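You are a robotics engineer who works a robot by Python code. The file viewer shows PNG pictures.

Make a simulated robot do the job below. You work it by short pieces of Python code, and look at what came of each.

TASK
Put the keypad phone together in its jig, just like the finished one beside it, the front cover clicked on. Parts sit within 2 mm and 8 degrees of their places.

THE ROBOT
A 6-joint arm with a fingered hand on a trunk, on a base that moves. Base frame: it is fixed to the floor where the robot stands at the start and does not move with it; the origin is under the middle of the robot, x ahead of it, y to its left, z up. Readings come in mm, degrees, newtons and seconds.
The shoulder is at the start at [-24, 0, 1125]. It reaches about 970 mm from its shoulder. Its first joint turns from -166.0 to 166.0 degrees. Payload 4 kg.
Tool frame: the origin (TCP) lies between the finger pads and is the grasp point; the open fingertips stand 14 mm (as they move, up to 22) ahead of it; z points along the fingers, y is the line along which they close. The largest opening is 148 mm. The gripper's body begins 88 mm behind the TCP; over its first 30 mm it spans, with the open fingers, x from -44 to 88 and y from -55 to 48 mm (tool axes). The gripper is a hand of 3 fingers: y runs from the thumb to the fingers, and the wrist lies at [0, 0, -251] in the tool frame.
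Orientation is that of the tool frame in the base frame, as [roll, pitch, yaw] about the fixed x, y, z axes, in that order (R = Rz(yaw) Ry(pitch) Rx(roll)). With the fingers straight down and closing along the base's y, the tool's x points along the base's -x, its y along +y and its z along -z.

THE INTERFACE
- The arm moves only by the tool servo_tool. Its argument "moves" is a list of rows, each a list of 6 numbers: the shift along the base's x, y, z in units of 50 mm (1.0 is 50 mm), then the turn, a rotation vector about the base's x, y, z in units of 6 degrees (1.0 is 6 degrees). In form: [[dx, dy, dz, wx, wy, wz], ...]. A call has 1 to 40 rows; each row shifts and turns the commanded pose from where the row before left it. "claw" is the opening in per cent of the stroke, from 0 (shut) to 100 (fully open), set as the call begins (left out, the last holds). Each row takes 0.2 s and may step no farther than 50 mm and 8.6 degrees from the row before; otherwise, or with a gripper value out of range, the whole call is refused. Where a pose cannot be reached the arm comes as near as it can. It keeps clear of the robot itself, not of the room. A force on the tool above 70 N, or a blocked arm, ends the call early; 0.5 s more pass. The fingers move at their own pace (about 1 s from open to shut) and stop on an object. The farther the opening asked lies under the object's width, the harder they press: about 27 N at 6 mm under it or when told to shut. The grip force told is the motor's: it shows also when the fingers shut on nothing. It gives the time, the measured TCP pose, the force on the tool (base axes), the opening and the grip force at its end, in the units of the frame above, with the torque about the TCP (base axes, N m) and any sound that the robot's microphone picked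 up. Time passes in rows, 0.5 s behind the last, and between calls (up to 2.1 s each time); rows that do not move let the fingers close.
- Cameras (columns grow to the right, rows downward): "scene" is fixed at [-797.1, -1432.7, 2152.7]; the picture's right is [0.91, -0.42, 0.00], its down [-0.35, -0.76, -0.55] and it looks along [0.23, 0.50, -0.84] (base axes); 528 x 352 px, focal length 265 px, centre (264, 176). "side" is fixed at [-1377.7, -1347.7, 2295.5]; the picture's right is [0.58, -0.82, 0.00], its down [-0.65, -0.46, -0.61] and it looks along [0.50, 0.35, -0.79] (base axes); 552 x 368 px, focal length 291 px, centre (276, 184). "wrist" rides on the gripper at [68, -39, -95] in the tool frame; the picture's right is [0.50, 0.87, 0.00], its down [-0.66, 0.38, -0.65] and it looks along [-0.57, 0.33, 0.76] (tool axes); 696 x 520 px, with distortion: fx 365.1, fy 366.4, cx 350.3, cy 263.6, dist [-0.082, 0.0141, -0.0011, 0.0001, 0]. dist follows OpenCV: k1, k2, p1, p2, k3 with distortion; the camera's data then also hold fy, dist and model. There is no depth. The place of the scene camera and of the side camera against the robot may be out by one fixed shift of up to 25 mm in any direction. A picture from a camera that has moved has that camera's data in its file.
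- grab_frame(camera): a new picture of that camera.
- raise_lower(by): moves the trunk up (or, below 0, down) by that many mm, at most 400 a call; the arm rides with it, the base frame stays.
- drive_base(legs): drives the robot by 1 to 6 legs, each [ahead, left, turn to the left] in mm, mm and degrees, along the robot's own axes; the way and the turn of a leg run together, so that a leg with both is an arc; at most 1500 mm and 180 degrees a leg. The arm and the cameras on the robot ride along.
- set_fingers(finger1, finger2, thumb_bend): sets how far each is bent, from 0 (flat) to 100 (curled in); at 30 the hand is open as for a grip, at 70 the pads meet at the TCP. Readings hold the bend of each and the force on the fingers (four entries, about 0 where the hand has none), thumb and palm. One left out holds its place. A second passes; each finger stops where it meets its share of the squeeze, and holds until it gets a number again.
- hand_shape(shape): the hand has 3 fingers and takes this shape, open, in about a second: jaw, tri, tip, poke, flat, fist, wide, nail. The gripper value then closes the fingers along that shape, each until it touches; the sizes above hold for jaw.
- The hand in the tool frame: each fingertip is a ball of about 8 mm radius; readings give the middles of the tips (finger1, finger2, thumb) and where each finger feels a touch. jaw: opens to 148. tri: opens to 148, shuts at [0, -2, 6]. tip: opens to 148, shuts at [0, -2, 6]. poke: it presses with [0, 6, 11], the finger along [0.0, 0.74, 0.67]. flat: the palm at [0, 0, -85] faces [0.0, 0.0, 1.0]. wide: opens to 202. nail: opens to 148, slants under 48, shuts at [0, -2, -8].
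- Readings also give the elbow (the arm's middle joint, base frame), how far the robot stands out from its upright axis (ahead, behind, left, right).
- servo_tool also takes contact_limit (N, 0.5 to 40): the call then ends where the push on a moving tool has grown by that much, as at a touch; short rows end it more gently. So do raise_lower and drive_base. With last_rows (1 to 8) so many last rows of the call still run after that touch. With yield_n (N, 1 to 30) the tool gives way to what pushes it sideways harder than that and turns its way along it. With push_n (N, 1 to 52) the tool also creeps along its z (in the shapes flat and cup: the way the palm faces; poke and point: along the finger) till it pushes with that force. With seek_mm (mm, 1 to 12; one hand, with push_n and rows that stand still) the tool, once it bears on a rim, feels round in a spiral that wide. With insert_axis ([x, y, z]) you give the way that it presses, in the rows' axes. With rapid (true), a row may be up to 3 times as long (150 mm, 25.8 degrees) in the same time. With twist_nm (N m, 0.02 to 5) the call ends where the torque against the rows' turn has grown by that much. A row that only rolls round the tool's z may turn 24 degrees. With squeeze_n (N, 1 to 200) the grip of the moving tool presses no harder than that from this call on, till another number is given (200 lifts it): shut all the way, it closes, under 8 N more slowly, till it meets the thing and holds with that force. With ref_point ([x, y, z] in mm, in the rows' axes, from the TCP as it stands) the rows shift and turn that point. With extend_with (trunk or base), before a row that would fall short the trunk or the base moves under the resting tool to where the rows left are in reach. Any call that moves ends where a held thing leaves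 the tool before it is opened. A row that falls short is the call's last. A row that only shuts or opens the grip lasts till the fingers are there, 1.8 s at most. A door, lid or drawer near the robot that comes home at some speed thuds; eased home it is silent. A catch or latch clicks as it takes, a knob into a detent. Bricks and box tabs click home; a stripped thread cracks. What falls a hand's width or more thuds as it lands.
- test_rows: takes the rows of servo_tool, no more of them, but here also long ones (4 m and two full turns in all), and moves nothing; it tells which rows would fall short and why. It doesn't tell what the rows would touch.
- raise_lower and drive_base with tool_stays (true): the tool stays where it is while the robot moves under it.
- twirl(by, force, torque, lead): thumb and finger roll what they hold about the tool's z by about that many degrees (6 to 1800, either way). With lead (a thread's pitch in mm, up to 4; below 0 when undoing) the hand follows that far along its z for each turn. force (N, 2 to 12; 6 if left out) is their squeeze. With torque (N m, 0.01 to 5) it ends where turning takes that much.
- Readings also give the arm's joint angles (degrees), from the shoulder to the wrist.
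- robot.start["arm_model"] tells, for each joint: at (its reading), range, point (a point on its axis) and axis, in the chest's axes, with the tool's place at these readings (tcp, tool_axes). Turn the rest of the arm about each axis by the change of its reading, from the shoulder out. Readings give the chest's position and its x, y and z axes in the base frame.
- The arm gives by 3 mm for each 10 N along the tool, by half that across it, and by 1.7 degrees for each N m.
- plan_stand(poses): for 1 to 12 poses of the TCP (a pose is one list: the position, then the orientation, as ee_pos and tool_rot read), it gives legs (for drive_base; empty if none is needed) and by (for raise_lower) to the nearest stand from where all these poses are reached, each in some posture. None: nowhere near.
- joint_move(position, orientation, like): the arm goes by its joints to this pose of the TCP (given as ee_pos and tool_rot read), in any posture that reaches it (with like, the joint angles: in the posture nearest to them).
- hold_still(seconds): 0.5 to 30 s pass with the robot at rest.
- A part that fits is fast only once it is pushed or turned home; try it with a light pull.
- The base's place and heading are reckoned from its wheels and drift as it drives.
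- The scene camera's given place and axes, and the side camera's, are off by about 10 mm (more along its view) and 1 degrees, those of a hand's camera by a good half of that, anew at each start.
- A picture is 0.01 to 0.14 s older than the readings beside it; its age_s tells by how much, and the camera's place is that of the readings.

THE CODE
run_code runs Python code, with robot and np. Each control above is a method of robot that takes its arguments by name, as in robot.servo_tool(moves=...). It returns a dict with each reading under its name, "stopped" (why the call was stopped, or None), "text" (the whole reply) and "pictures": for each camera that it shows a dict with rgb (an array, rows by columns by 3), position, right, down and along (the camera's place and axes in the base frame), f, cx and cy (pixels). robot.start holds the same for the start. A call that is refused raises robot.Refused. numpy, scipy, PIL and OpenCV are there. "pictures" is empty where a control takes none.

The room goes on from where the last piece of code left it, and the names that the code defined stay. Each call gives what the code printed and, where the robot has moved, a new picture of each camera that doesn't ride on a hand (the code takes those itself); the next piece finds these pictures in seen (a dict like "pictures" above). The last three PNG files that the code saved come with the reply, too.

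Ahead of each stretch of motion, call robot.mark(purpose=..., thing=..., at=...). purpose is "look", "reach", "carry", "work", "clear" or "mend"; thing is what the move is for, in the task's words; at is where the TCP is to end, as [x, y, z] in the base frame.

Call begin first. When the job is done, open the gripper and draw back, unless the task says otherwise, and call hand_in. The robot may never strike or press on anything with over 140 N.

Request:
begin()

```text
The code runs in /workdir/runs/start0.
t: 0.0
ee_pos: [315.1, 142.7, 1111.9]
tool_rot: [180.0, 0.1, 180.0]
contact_force: [-0.3, 0.6, 0.0]
moment: [0.0, 0.05, -0.02]
finger_gap: 147.9
gripper_force: 0.0
shape: jaw
bend: [30.0, 30.0, 30.0]
finger forces: [0.0, 0.0, 0.1, 0.0, 0.0, 0.0]
fingertips: [[71.0, 41.2, 6.2], [-70.9, 40.8, 5.4], [-0.5, -81.5, 6.1]]
joint angles: [-25.1, -5.4, 0.0, 117.8, -3.7, 60.8, -63.3]
elbow: [28.2, 1.5, 1497.0]
trunk travel left (down, up): [-275.0, 42.0]
robot x, y, heading: [0.6, -1.5, 0.2]
stands out: [397.0, 278.0, 360.0, 260.0]
chest position: [-54.8, 0.3, 1128.1]
chest axes: [[0.9912, 0.0, -0.1322], [0.0, 1.0, 0.0], [0.1322, 0.0, 0.9912]]
at 0 s; pictures: scene, side
```

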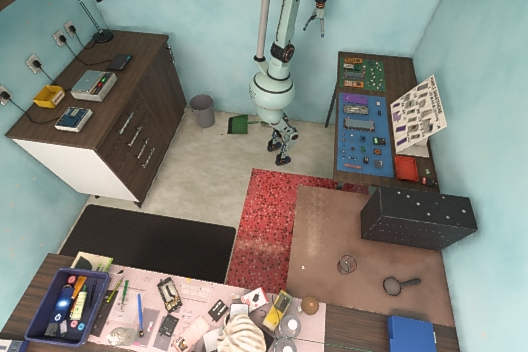

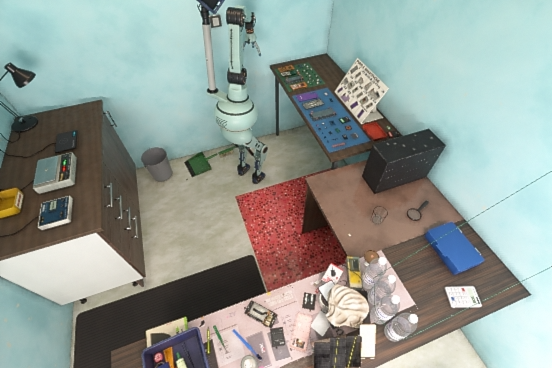

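```python
from PIL import Image
import cv2, json
print(robot.start.keys())
print(robot.start['arm_model'])
for k,v in robot.start['pictures'].items():
    print(k,{a:b for a,b in v.items() if a!='rgb'})
w=robot.grab_frame(camera='wrist')
print(w.keys()); print(w['text'])
pw=w['pictures']['wrist']
print({a:b for a,b in pw.items() if a!='rgb'})
Image.fromarray(pw['rgb']).save('w0.png')
s=robot.start['pictures']['scene']['rgb']
Image.fromarray(s[30:210,310:470]).resize((960,1080),Image.LANCZOS).save('s0.png')
s=robot.start['pictures']['side']['rgb']
Image.fromarray(s[30:190,250:420]).resize((1020,960),Image.LANCZOS).save('s1.png')
```

```text
dict_keys(['stopped', 'text', 't', 'ee_pos', 'tool_rot', 'contact_force', 'moment', 'finger_gap', 'gripper_force', 'shape', 'bend', 'finger forces', 'fingertips', 'joint angles', 'elbow', 'trunk travel left (down, up)', 'robot x, y, heading', 'stands out', 'chest position', 'chest axes', 'pictures', 'arm_model'])
{'at': [-25.1, -5.42, 0.0, 117.77, -3.69, 60.8, -63.29], 'range': [[-164.0, 164.0], [-84.0, 118.0], [0.0, 0.0], [2.0, 147.0], [-164.0, 164.0], [-115.0, 115.0], [-172.0, 172.0]], 'point': [[30.0, 0.0, -167.5], [30.0, 0.0, 0.0], [20.4, -4.5, 111.8], [32.2, 1.0, 376.3], [138.0, 50.6, 369.4], [334.8, 142.8, 280.0], [344.1, 142.8, 210.7]], 'axis': [[0.0, 0.0, -1.0], [-0.4242, 0.9056, 0.0], [0.0, 0.0, 0.0], [-0.4242, 0.9056, 0.0], [0.8375, 0.3923, -0.3803], [-0.4455, 0.8933, -0.0595], [0.1324, 0.0, -0.9912]], 'slides': [False, False, False, False, False, False, False], 'tcp': [368.0, 142.8, 31.6], 'tool_axes': [[-0.9912, 0.0, -0.1324], [0.0, 1.0, 0.0], [0.1324, 0.0, -0.9912]]}
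scene {'position': array([ -797.1, -1432.7,  2152.7]), 'right': array([ 0.9077, -0.4195,  0.    ]), 'down': array([-0.3517, -0.7608, -0.5454]), 'along': array([ 0.2288,  0.4951, -0.8382]), 'f': 265.0, 'cx': 264.0, 'cy': 176.0, 'age_s': 0.016}
wrist {'position': array([ 249.9,  103.8, 1207.5]), 'right': array([-4.996e-01,  8.663e-01,  3.000e-04]), 'down': array([0.6559, 0.3779, 0.6534]), 'along': array([ 0.5659,  0.3266, -0.7571]), 'f': 365.1, 'cx': 350.3, 'cy': 263.6, 'fy': 366.4, 'dist': array([-0.082 ,  0.0141, -0.0011,  0.0001,  0.    ]), 'model': 'radial', 'age_s': 0.044}
side {'position': array([-1377.7, -1347.7,  2295.5]), 'right': array([ 0.5785, -0.8157,  0.    ]), 'down': array([-0.6468, -0.4587, -0.6093]), 'along': array([ 0.497 ,  0.3525, -0.7929]), 'f': 291.3, 'cx': 276.0, 'cy': 184.0, 'age_s': 0.046}
dict_keys(['stopped', 'text', 'taken', 'pictures'])
taken
{'position': array([ 249.9,  103.8, 1207.5]), 'right': array([-4.996e-01,  8.663e-01,  3.000e-04]), 'down': array([0.6559, 0.3779, 0.6534]), 'along': array([ 0.5659,  0.3266, -0.7571]), 'f': 365.1, 'cx': 350.3, 'cy': 263.6, 'fy': 366.4, 'dist': array([-0.082 ,  0.0141, -0.0011,  0.0001,  0.    ]), 'model': 'radial', 'age_s': 0.044}
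at 0 s; pictures: w0.png, s0.png, s1.png
```

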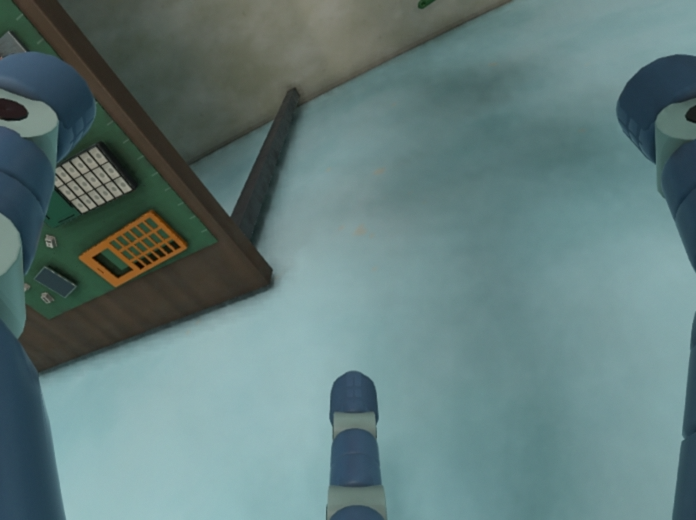

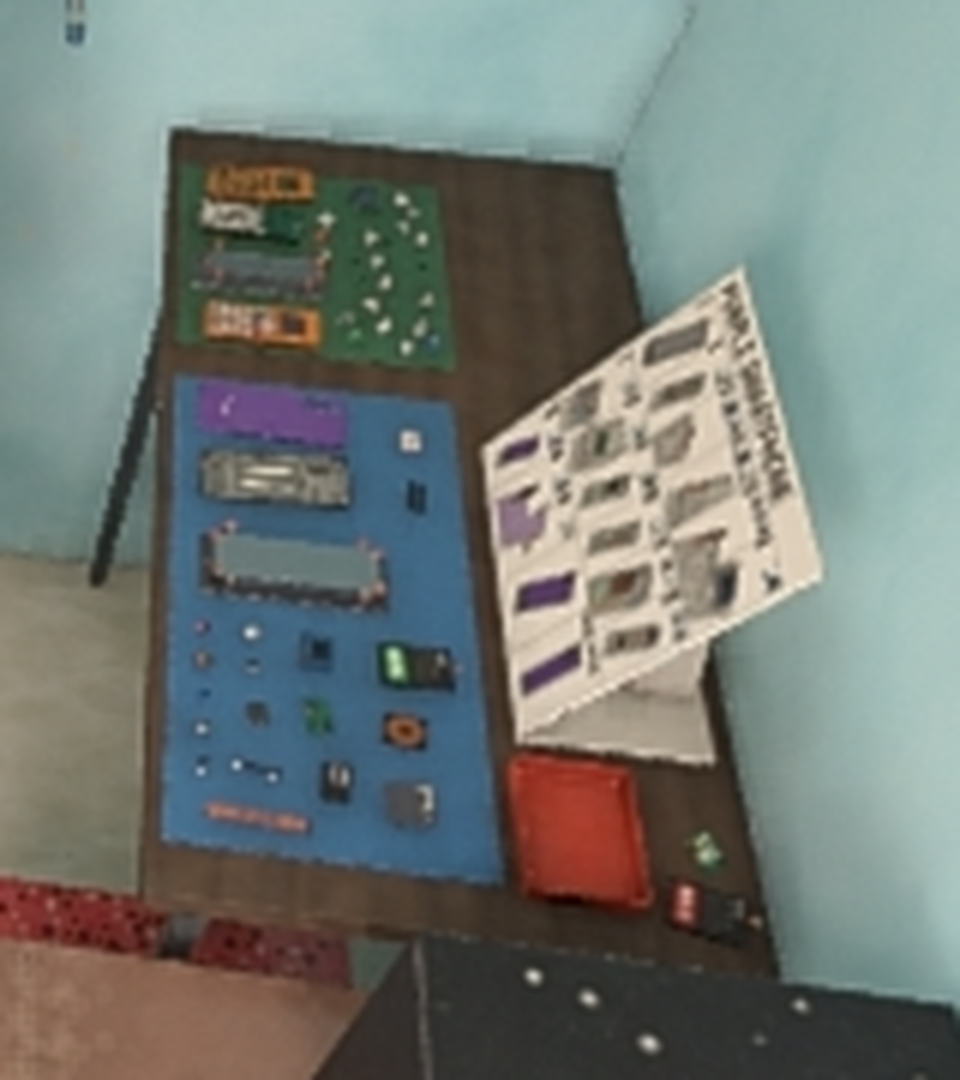

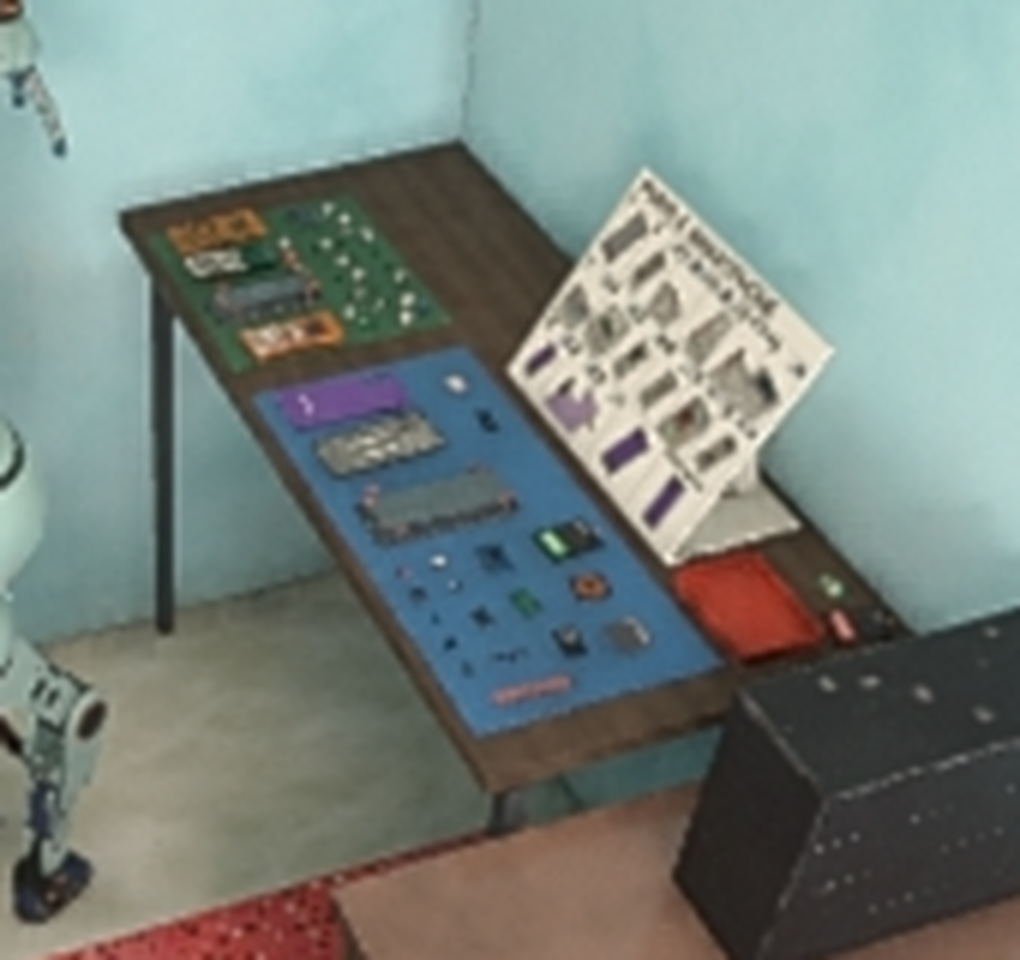

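```python
from scipy.spatial.transform import Rotation as Rot
def ray(p,u,v):
    if 'dist' in p:
        K=np.array([[p['f'],0,p['cx']],[0,p['fy'],p['cy']],[0,0,1]])
        x,y=cv2.undistortPoints(np.array([[[u,v]]],float),K,np.array(p['dist'],float))[0,0]
    else:
        x=(u-p['cx'])/p['f']; y=(v-p['cy'])/p['f']
    d=np.array(p['right'])*x+np.array(p['down'])*y+np.array(p['along'])
    return np.array(p['position'],float),d/np.linalg.norm(d)
def onz(p,u,v,z):
    o,d=ray(p,u,v); return o+d*(z-o[2])/d[2]
def tri(obs):
    A=np.zeros((3,3));b=np.zeros(3);rs=[]
    for p,u,v in obs:
        o,d=ray(p,u,v);M=np.eye(3)-np.outer(d,d);A+=M;b+=M@o;rs.append((o,M))
    X=np.linalg.solve(A,b)
    return X,[round(float(np.linalg.norm(M@(X-o))),2) for o,M in rs]
def proj(p,X):
    X=np.atleast_2d(np.array(X,float))-p['position']
    c=np.stack([X@p['right'],X@p['down'],X@p['along']],1)
    x=c[:,0]/c[:,2];y=c[:,1]/c[:,2]
    if 'dist' in p:
        k1,k2,p1,p2,k3=p['dist'];r2=x*x+y*y;f=1+k1*r2+k2*r2*r2+k3*r2**3
        x,y=x*f+2*p1*x*y+p2*(r2+2*x*x),y*f+p1*(r2+2*y*y)+2*p2*x*y
        return np.stack([p['f']*x+p['cx'],p['fy']*y+p['cy']],1)
    return np.stack([p['f']*x+p['cx'],p['f']*y+p['cy']],1)
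sc=robot.start['pictures']['scene'];sd=robot.start['pictures']['side']
a=lambda u,v:(sc,310+u/6-.5,30+v/6-.5)
b=lambda u,v:(sd,250+u/6-.5,30+v/6-.5)
print('corner',tri([a(172,128),b(120,215),(pw,272,272)]))
print('corner',tri([a(172,128),b(120,215)]))
print('far corner',tri([a(612,170),b(460,140)]))
print('cover',tri([a(260,183),b(217,230),(pw,133,250)]))
print('keypad',tri([a(232,217),b(215,263),(pw,93,178)]))
print('finished',tri([a(262,323),b(292,336)]))
print('jig',tri([a(262,270),b(264,296)]))
print('poster',tri([a(742,266),b(643,168)]),tri([a(485,445),b(507,372)]))
print('near corner',tri([a(142,900),b(492,792)]))
Image.fromarray(pw['rgb'][20:340,0:280]).resize((980,1120),Image.LANCZOS).save('w0.png')
```

```text
corner (array([612.39465628, 167.04358255, 852.97170971]), [33.74, 29.01, 26.95])
corner (array([535.95004764,  82.18102544, 929.88999186]), [25.65, 25.65])
far corner (array([1003.66414415, -220.87991016,  927.04403049]), [20.93, 20.93])
cover (array([6.43420170e+02, 8.41862395e-01, 8.67057550e+02]), [27.99, 21.62, 17.23])
keypad (array([555.33944904, -54.21054589, 875.81719114]), [28.3, 21.85, 20.15])
finished (array([ 420.88573156, -287.03390526,  928.67316452]), [21.04, 21.04])
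jig (array([ 478.02034015, -205.08109063,  928.96085906]), [21.08, 21.08])
poster (array([ 652.50538611, -637.25377461, 1169.9181145 ]), [17.27, 17.27]) (array([ 542.21110857, -550.57453251,  910.24968505]), [21.9, 21.9])
near corner (array([-114.30366346, -887.18764325,  879.03906638]), [19.8, 19.8])
at 0 s; pictures: w0.png
```

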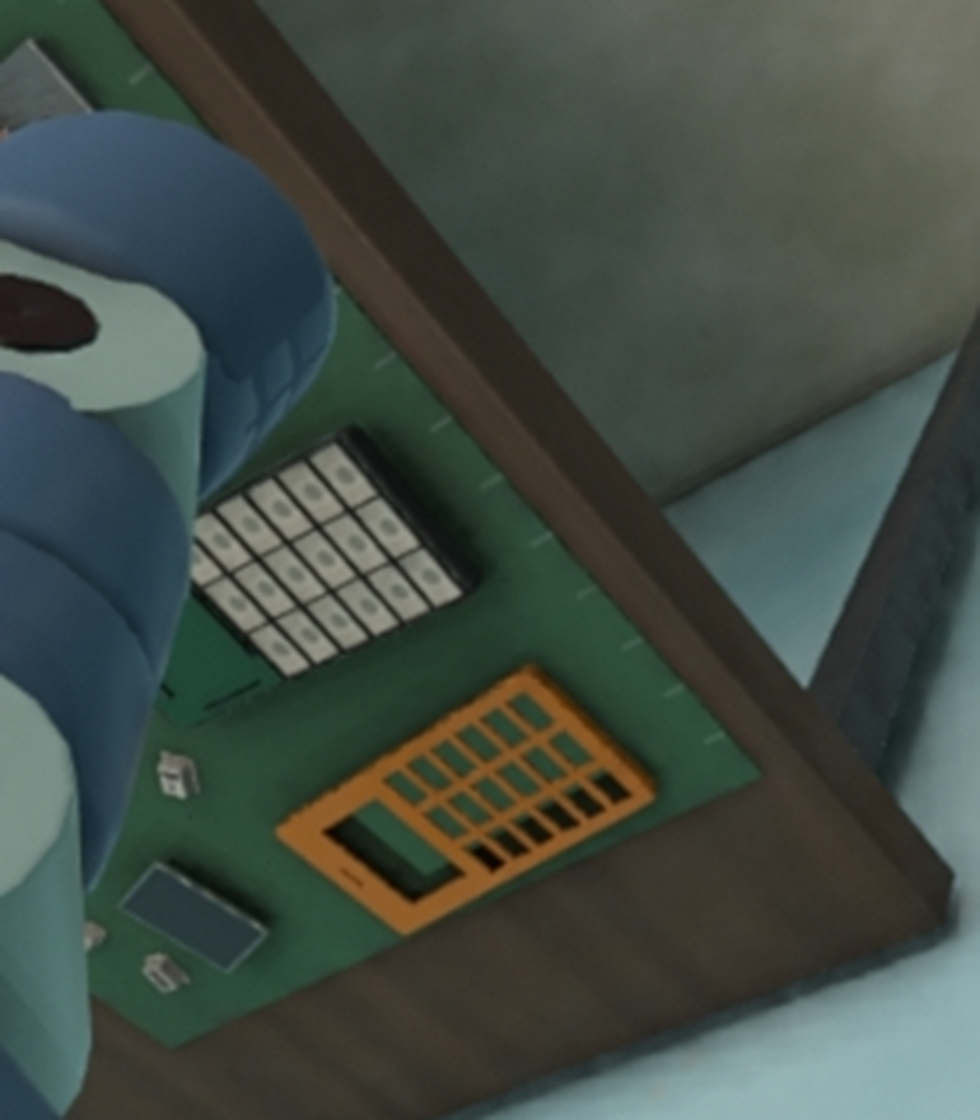

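```python
np.set_printoptions(precision=1,suppress=True)
print('wall',onz(pw,190,165,0),onz(pw,510,3,0),onz(pw,295,103,0))
for z in (820,850,880):
    c=onz(pw,270,284,z); e=onz(pw,30,20,z); f=onz(pw,45,372,z)
    print(z,c,e,f,np.degrees(np.arctan2(*(c-e)[1::-1])),np.degrees(np.arctan2(*(f-c)[1::-1])))
    W=lambda u,v:onz(pw,u/3.5-.36,20+v/3.5-.36,z+8)
    q=[W(277,830),W(527,668),W(655,795),W(405,933)]
    print(np.array(q),[round(np.linalg.norm(q[i]-q[(i+1)%4]),1) for i in range(4)])
    for nm,u,v in (('cover',260,183),('keypad',232,217),('jig',262,270),('fin',262,323),('disp',365,198),('far',430,342)):
        print(nm,onz(*a(u,v),z),end=' ')
    print()
    for nm,u,v in (('cover',217,230),('keypad',215,263),('jig',264,296),('fin',292,336)):
        print(nm,onz(*b(u,v),z),end=' ')
    print()
print(tri([a(260,183),(pw,133,250)]),tri([b(217,230),(pw,133,250)]))
print('foot',onz(sc,283,162,0),onz(sd,257,181,0))
s=robot.start['pictures']['scene']['rgb']
Image.fromarray(s[0:180,200:380]).resize((900,900),Image.LANCZOS).save('s0.png')
s=robot.start['pictures']['side']['rgb']
Image.fromarray(s[0:200,160:340]).resize((900,1000),Image.LANCZOS).save('s1.png')
```

```text
wall [1036.1 -109.9    0. ] [ 97.7 532.9   0. ] [653.9 132.4   0. ]
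820 [633.3 187.9 820. ] [ 429. -142.  820.] [1108.7 -126.4  820. ] 58.22102515426572 -33.47224567803618
[[714.7 -71.2 828. ]
 [582.9   7.4 828. ]
 [617.5  62.6 828. ]
 [749.2 -16.3 828. ]] [np.float64(153.4), np.float64(65.1), np.float64(153.5), np.float64(64.9)]
cover [730.3  95.7 820. ] keypad [649.9  47.2 820. ] jig [619.5 -66.  820. ] fin [ 555.6 -156.6  820. ] disp [842.1   5.8 820. ] far [ 729.  -278.2  820. ] 
cover [699.4  16.3 820. ] keypad [623. -32. 820.] jig [ 593.1 -139.6  820. ] fin [ 532.4 -227.5  820. ] 
850 [603.6 181.4 850. ] [ 415.1 -122.9  850. ] [1042.2 -108.6  850. ] 58.2210251542657 -33.472245678036195
[[677.9 -57.4 858. ]
 [556.6  15.1 858. ]
 [588.5  65.9 858. ]
 [709.8  -6.8 858. ]] [np.float64(141.3), np.float64(60.0), np.float64(141.4), np.float64(59.8)]
cover [695.9  61.3 850. ] keypad [617.3  13.9 850. ] jig [587.6 -96.8 850. ] fin [ 525.2 -185.3  850. ] disp [805.2 -26.5 850. ] far [ 694.7 -304.1  850. ] 
cover [657.2 -11.5 850. ] keypad [582.3 -58.7 850. ] jig [ 553.1 -164.2  850. ] fin [ 493.6 -250.3  850. ] 
880 [573.9 174.9 880. ] [ 401.2 -103.9  880. ] [975.7 -90.8 880. ] 58.2210251542657 -33.47224567803619
[[641.2 -43.5 888. ]
 [530.3  22.7 888. ]
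 [559.4  69.1 888. ]
 [670.3   2.7 888. ]] [np.float64(129.2), np.float64(54.8), np.float64(129.2), np.float64(54.6)]
cover [661.5  26.9 880. ] keypad [584.7 -19.4 880. ] jig [ 555.7 -127.5  880. ] fin [ 494.7 -214.   880. ] disp [768.3 -58.9 880. ] far [ 660.3 -330.1  880. ] 
cover [614.9 -39.2 880. ] keypad [541.6 -85.5 880. ] jig [ 513.  -188.7  880. ] fin [ 454.7 -273.1  880. ] 
(array([629.8,   8.5, 882.6]), [18.9, 18.9]) (array([663.2,  -2.9, 836.5]), [7.72, 7.72])
foot [ 33.9 -89.    0. ] [ -18. -150.    0.]
at 0 s; pictures: s0.png, s1.png
```

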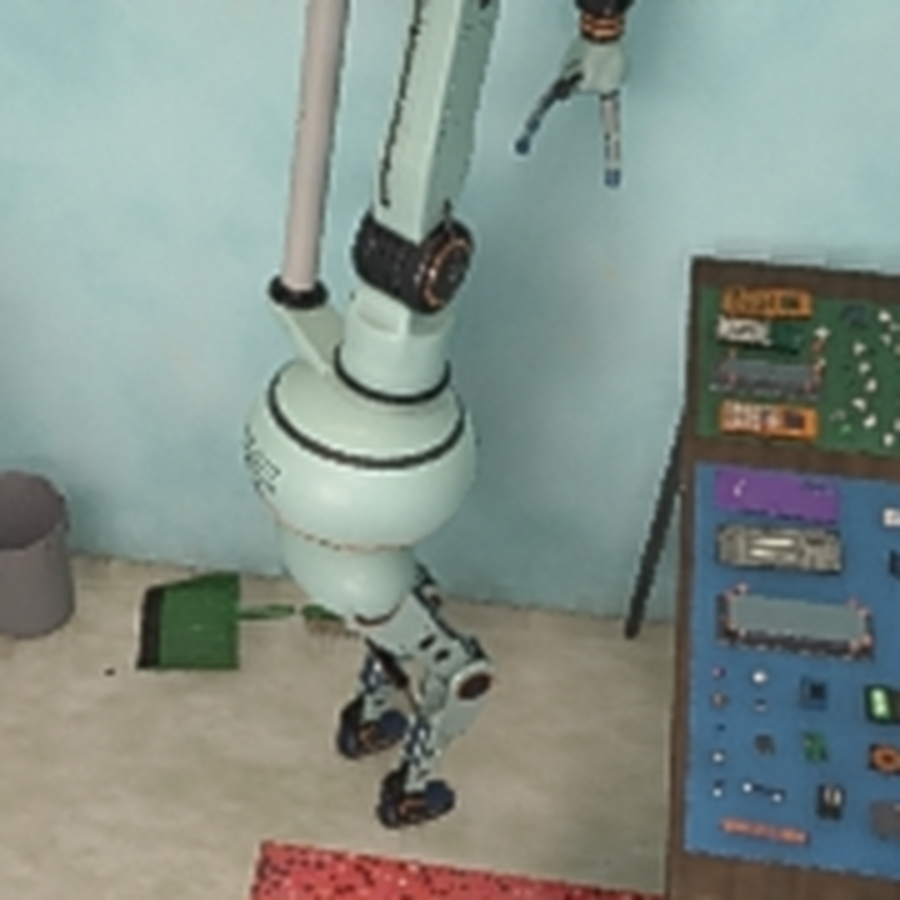

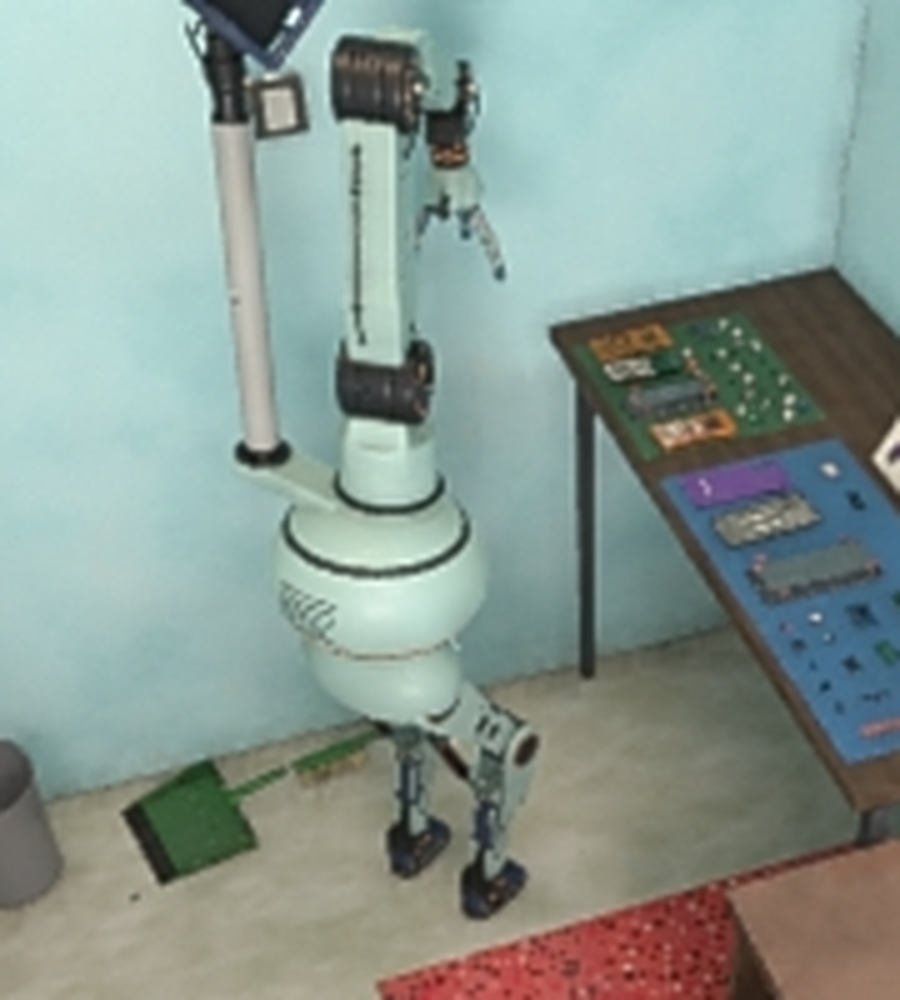

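```python
last=robot.start
def Rm(rpy): return Rot.from_euler('xyz',rpy,degrees=True)
def show(r):
    print({k:r[k] for k in ('stopped','t','ee_pos','tool_rot','contact_force','moment','finger_gap','gripper_force','bend','finger forces','fingertips','joint angles') if k in r})
    for k in r:
        if k not in robot.start: print(k,r[k])
def rows_to(p0,R0,p1,R1,step=40.,astep=7.,ease=True,nmin=1):
    p0=np.array(p0,float);p1=np.array(p1,float)
    rv=(R1*R0.inv()).as_rotvec(degrees=True)
    n=max(nmin,int(np.ceil(np.linalg.norm(p1-p0)/step)),int(np.ceil(np.linalg.norm(rv)/astep)))
    if ease and n>=3:
        w=np.ones(n+1);w[0]=.5;w[-1]=.5
    else: w=np.ones(n)
    w=w/w.sum()
    return [list(np.r_[(p1-p0)*k/50,rv*k/6]) for k in w]
def go(p,rpy=None,step=40.,astep=7.,**kw):
    global last
    R0=Rm(last['tool_rot']);R1=R0 if rpy is None else (rpy if isinstance(rpy,Rot) else Rm(rpy))
    rows=rows_to(last['ee_pos'],R0,p,R1,step,astep)
    last=robot.servo_tool(moves=[[float(x) for x in r] for r in rows],**kw); show(last); return last
PICS={}
def snap(name):
    p=robot.grab_frame(camera='wrist')['pictures']['wrist'];p['ee']=np.array(last['ee_pos']);p['rot']=np.array(last['tool_rot']);PICS[name]=p
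    Image.fromarray(p['rgb']).resize((1392,1040),Image.LANCZOS).save(name+'.png');return p
robot.mark(purpose='reach',thing='keypad phone parts on the green mat',at=[485,143,1112])
last=robot.drive_base(legs=[[170,0,0]]);show(last);print(last['text'])
robot.mark(purpose='look',thing='keypad phone parts and jig',at=[495,-140,1030])
go([495,-140,1030],[180,0,147])
snap('a1')
```

```text
{'stopped': None, 't': 1.8, 'ee_pos': [484.1, 139.9, 1111.2], 'tool_rot': [179.9, 0.0, 179.6], 'contact_force': [-0.4, 0.1, 0.4], 'moment': [-0.01, 0.01, 0.02], 'finger_gap': 147.9, 'gripper_force': 0.1, 'bend': [30.0, 30.0, 30.0], 'finger forces': [0.0, 0.0, 0.0, 0.0, 0.0, 0.0], 'fingertips': [[71.0, 41.2, 6.2], [-70.9, 40.8, 5.4], [-0.5, -81.5, 6.1]], 'joint angles': [-25.1, -5.4, 0.0, 117.8, -3.7, 60.8, -63.3]}
t: 1.8
ee_pos: [484.1, 139.9, 1111.2]
tool_rot: [179.9, 0.0, 179.6]
contact_force: [-0.4, 0.1, 0.4]
moment: [-0.01, 0.01, 0.02]
finger_gap: 147.9
gripper_force: 0.1
shape: jaw
bend: [30.0, 30.0, 30.0]
finger forces: [0.0, 0.0, 0.0, 0.0, 0.0, 0.0]
fingertips: [[71.0, 41.2, 6.2], [-70.9, 40.8, 5.4], [-0.5, -81.5, 6.1]]
joint angles: [-25.1, -5.4, 0.0, 117.8, -3.7, 60.8, -63.3]
elbow: [196.3, 2.7, 1498.2]
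trunk travel left (down, up): [-275.0, 42.0]
robot x, y, heading: [173.6, -0.8, -0.5]
stands out: [398.0, 277.0, 360.0, 260.0]
chest position: [113.9, 0.2, 1129.4]
chest axes: [[0.9911, -0.0062, -0.1328], [0.0063, 1.0, 0.0], [0.1328, -0.0008, 0.9911]]
{'stopped': None, 't': 4.1, 'ee_pos': [495.5, -141.1, 1028.9], 'tool_rot': [-179.8, 0.1, 147.0], 'contact_force': [0.4, -0.3, 0.1], 'moment': [0.01, 0.0, 0.05], 'finger_gap': 147.9, 'gripper_force': 0.1, 'bend': [30.0, 30.0, 30.0], 'finger forces': [0.0, 0.0, 0.0, 0.0, 0.0, 0.1], 'fingertips': [[71.0, 41.2, 6.2], [-70.9, 40.8, 5.4], [-0.5, -81.5, 6.1]], 'joint angles': [22.8, 2.6, 0.0, 123.5, 3.9, 46.9, -82.7]}
joints allow a turn about the tool's z of [250.0, -90.0]
at 4 s; pictures: scene, side, a1.png
```

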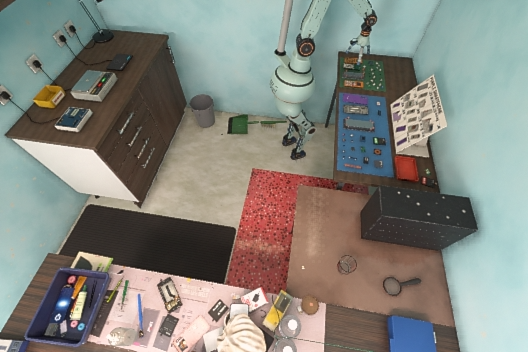

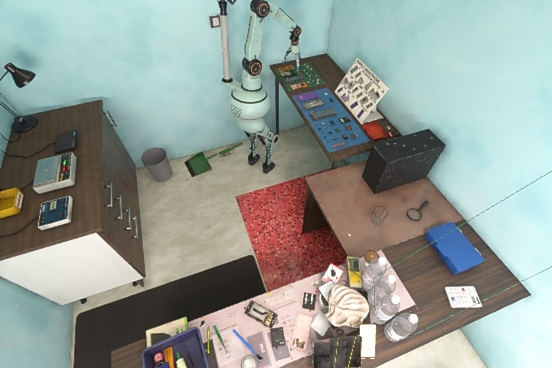

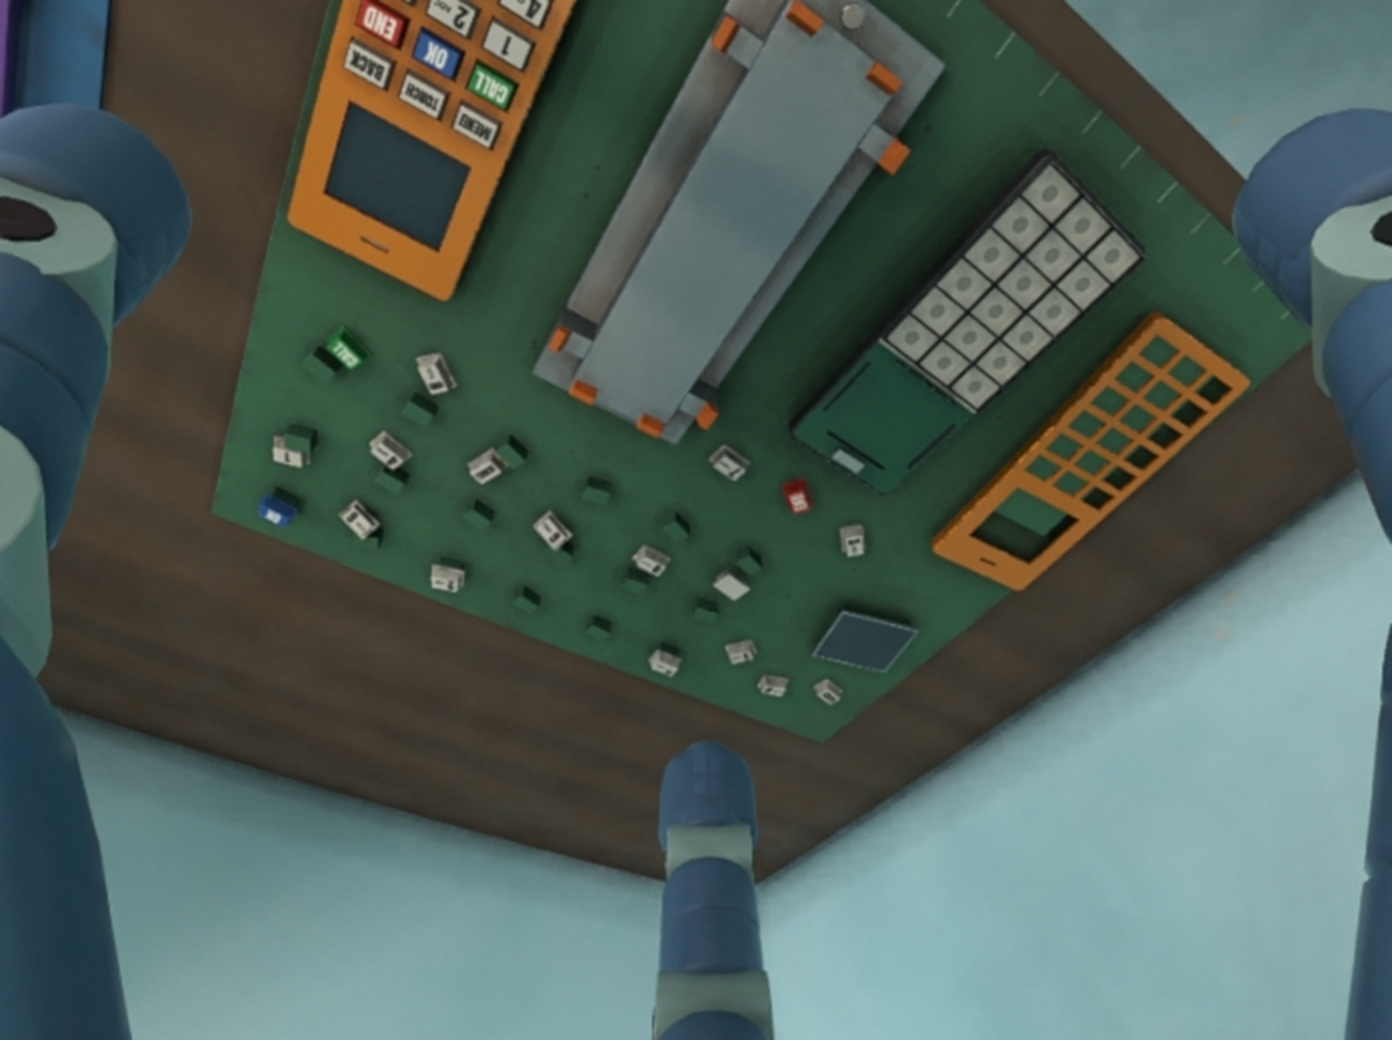

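```python
A1=PICS['a1']
h=lambda u,v:(u/2-.25,v/2-.25)
w35=lambda u,v:(u/3.5-.36,20+v/3.5-.36)
print('mat far left',tri([(A1,*h(822,742)),(pw,*w35(173,1048))]))
print('cover',tri([(A1,*h(1250,383)),(pw,*w35(655,795))]),tri([(A1,*h(1020,590)),(pw,*w35(405,933))]),tri([(A1,*h(932,548)),(pw,*w35(277,830))]))
print('disp',tri([(A1,*h(885,671)),(pw,*w35(228,970))]),tri([(A1,*h(918,631)),(pw,*w35(268,930))]))
print('pad',tri([(A1,*h(1138,256)),(pw,*w35(465,592))]),tri([(A1,*h(1050,163)),(pw,*w35(338,440))]))
TH=np.radians(-33.0)
nv=np.array([np.cos(TH),np.sin(TH),0]);tv=np.array([-np.sin(TH),np.cos(TH),0])
def NT(n,t,z): return n*nv+t*tv+np.array([0,0,z])
def toNT(X): X=np.array(X,float);return np.stack([X@nv,X@tv,X[...,2]],-1)
from PIL import ImageDraw
def top(p,z,n0,n1,t0,t1,s,name=None,grid=10,gain=1.0):
    # up = +n, left = +t
    ns=n1-(np.arange(int((n1-n0)*s))+.5)/s; ts=t1-(np.arange(int((t1-t0)*s))+.5)/s
    N,T=np.meshgrid(ns,ts,indexing='ij')
    X=N[...,None]*nv+T[...,None]*tv+np.array([0,0,z])
    uv=proj(p,X.reshape(-1,3)).reshape(N.shape+(2,)).astype(np.float32)
    im=cv2.remap(p['rgb'],uv[...,0],uv[...,1],cv2.INTER_CUBIC)
    im=np.clip(im*gain,0,255).astype(np.uint8)
    if name:
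        I=Image.fromarray(im);d=ImageDraw.Draw(I)
        if grid:
            for n in np.arange(np.ceil(n0/grid)*grid,n1,grid):
                y=(n1-n)*s;d.line([0,y,8,y],fill='yellow');d.text((10,y-5),str(int(n)),fill='yellow')
            for t in np.arange(np.ceil(t0/grid)*grid,t1,grid):
                x=(t1-t)*s;d.line([x,0,x,8],fill='yellow');d.text((x-8,10),str(int(t)),fill='yellow')
        I.save(name)
    return im
_=top(A1,855,400,780,20,420,3.2,'t1.png',grid=20,gain=1.3)
Image.fromarray(A1['rgb'][150:380,100:480]).resize((1520,920),Image.LANCZOS).save('c1.png')
```

```text
mat far left (array([807.6, -82.9, 877.4]), [1.84, 1.84])
cover (array([562.6,  68.5, 883.8]), [0.67, 0.67]) (array([671. ,   2.1, 885.8]), [1.33, 1.33]) (array([641.9, -44.5, 885.6]), [1.43, 1.43])
disp (array([724.7, -56.6, 888.8]), [1.41, 1.41]) (array([694.4, -43.8, 888. ]), [1.0, 1.0])
pad (array([508.9,   2.4, 891.5]), [0.71, 0.71]) (array([478.1, -35.4, 893.2]), [0.28, 0.28])
at 4 s; pictures: t1.png, c1.png
```

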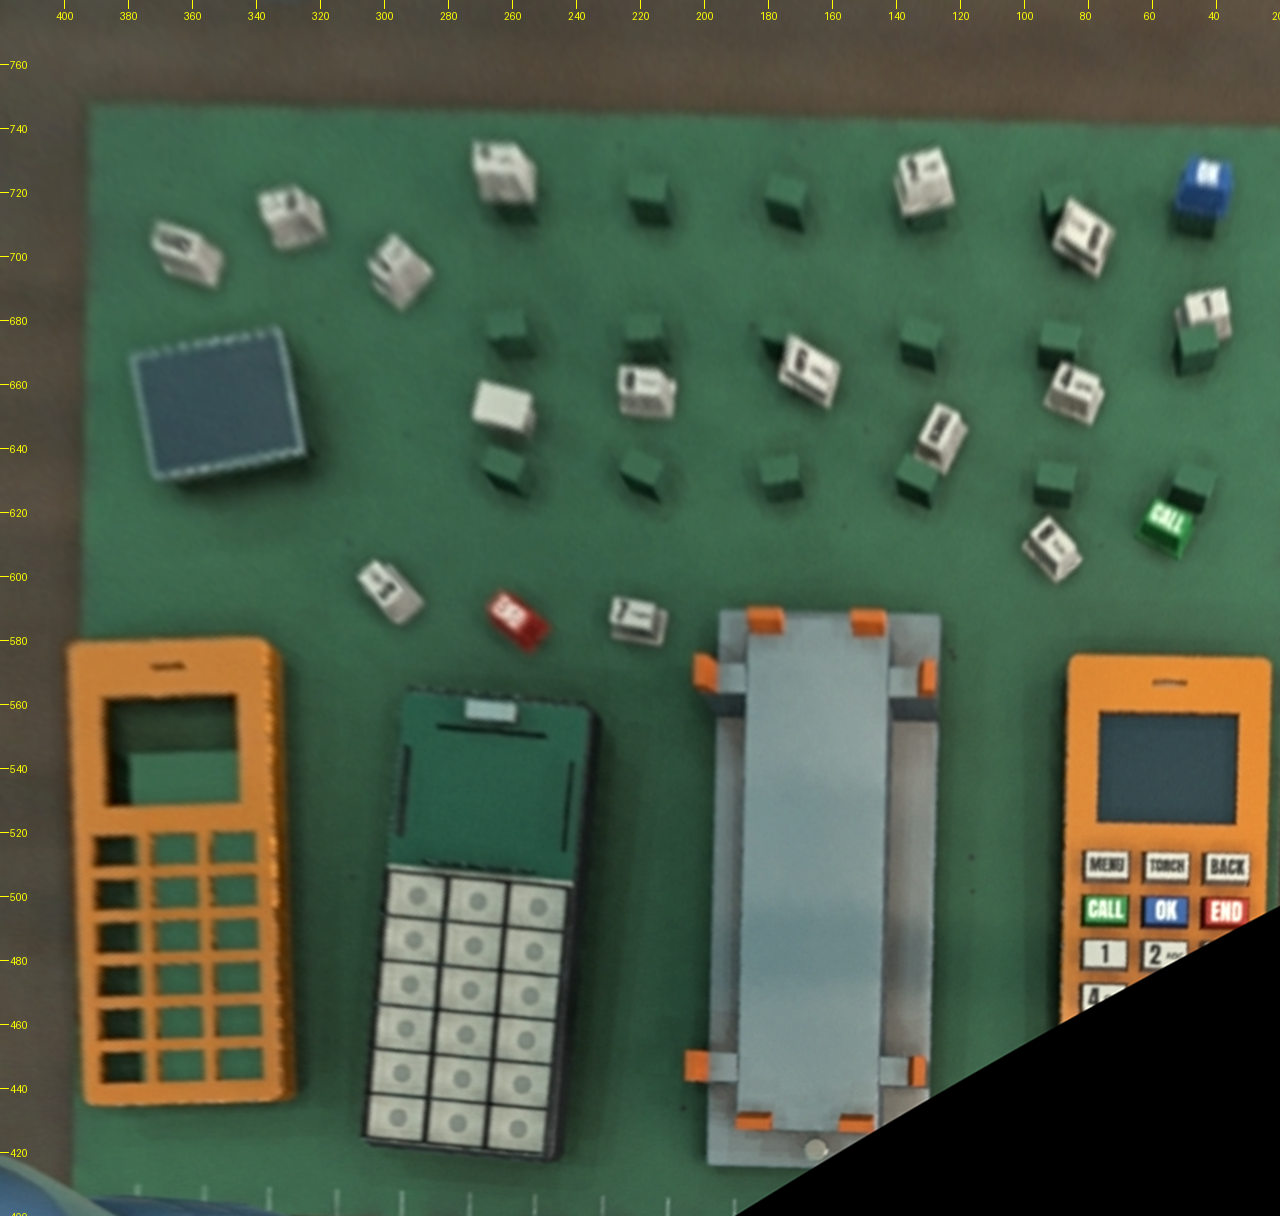

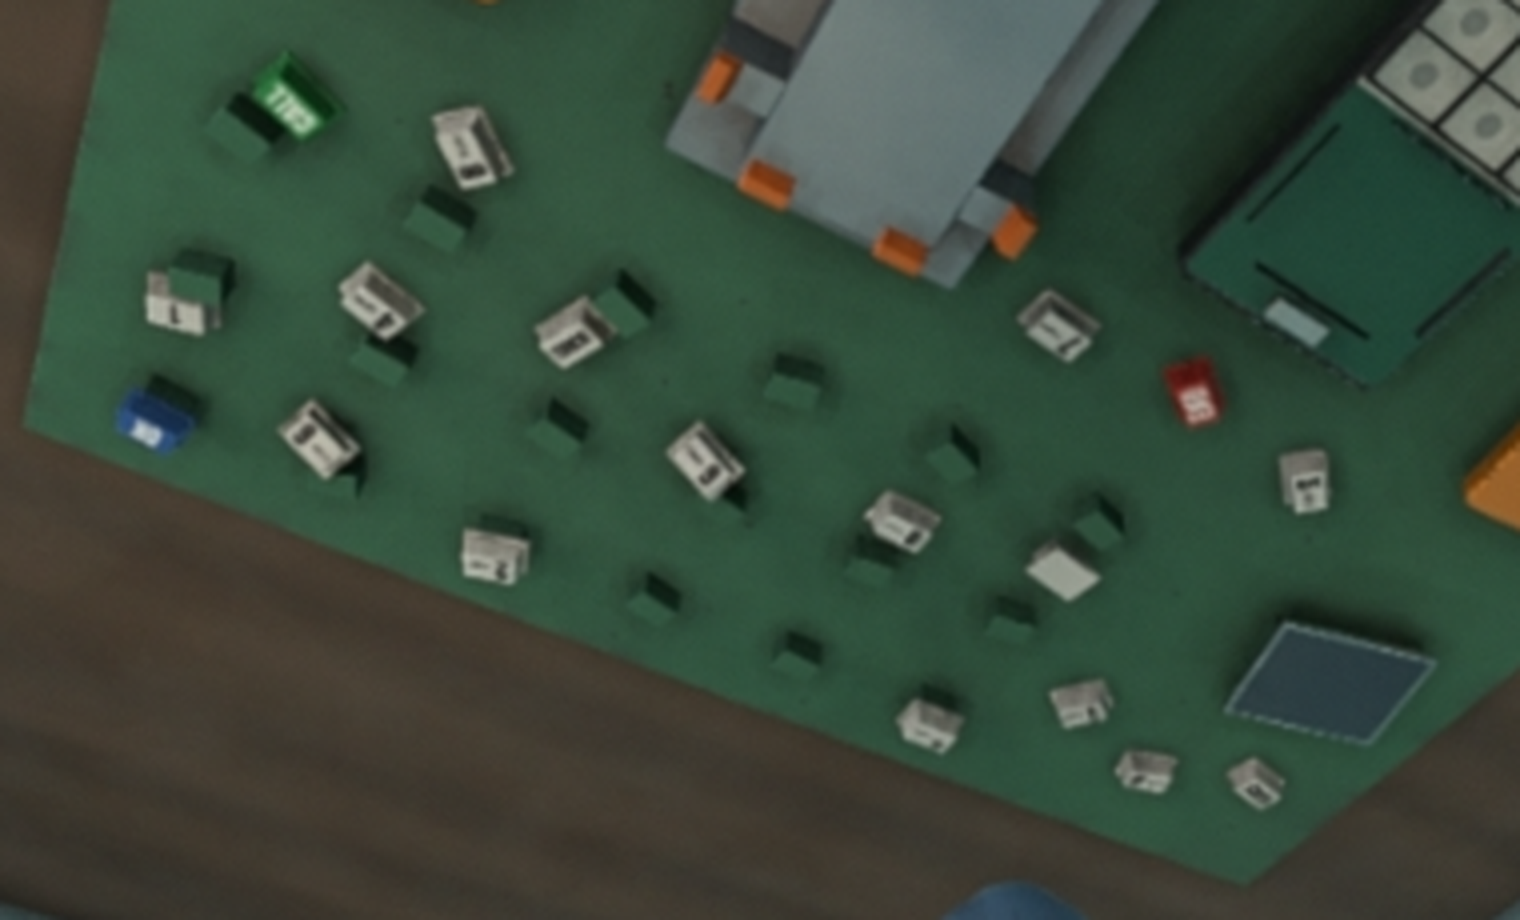

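```python
p=NT(445,150,1005)
robot.mark(purpose='look',thing='finished phone',at=[float(x) for x in p])
go(p,[180,0,117])
A2=snap('a2')
_=top(A2,893,400,760,20,420,3.2,'t1.png',grid=20,gain=1.3)
```

```text
{'stopped': None, 't': 5.6, 'ee_pos': [455.1, -113.9, 1006.3], 'tool_rot': [180.0, -0.1, 117.2], 'contact_force': [-0.8, 0.3, 0.5], 'moment': [0.0, -0.05, 0.04], 'finger_gap': 147.9, 'gripper_force': 0.1, 'bend': [30.0, 30.0, 30.0], 'finger forces': [0.0, 0.0, 0.0, 0.1, 0.0, 0.1], 'fingertips': [[71.0, 41.2, 6.2], [-70.9, 40.8, 5.4], [-0.5, -81.5, 6.1]], 'joint angles': [21.0, -0.9, 0.0, 133.1, 4.3, 40.9, -51.5]}
joints allow a turn about the tool's z of [220.0, -120.0]
at 6 s; pictures: scene, side, a2.png, t1.png
```

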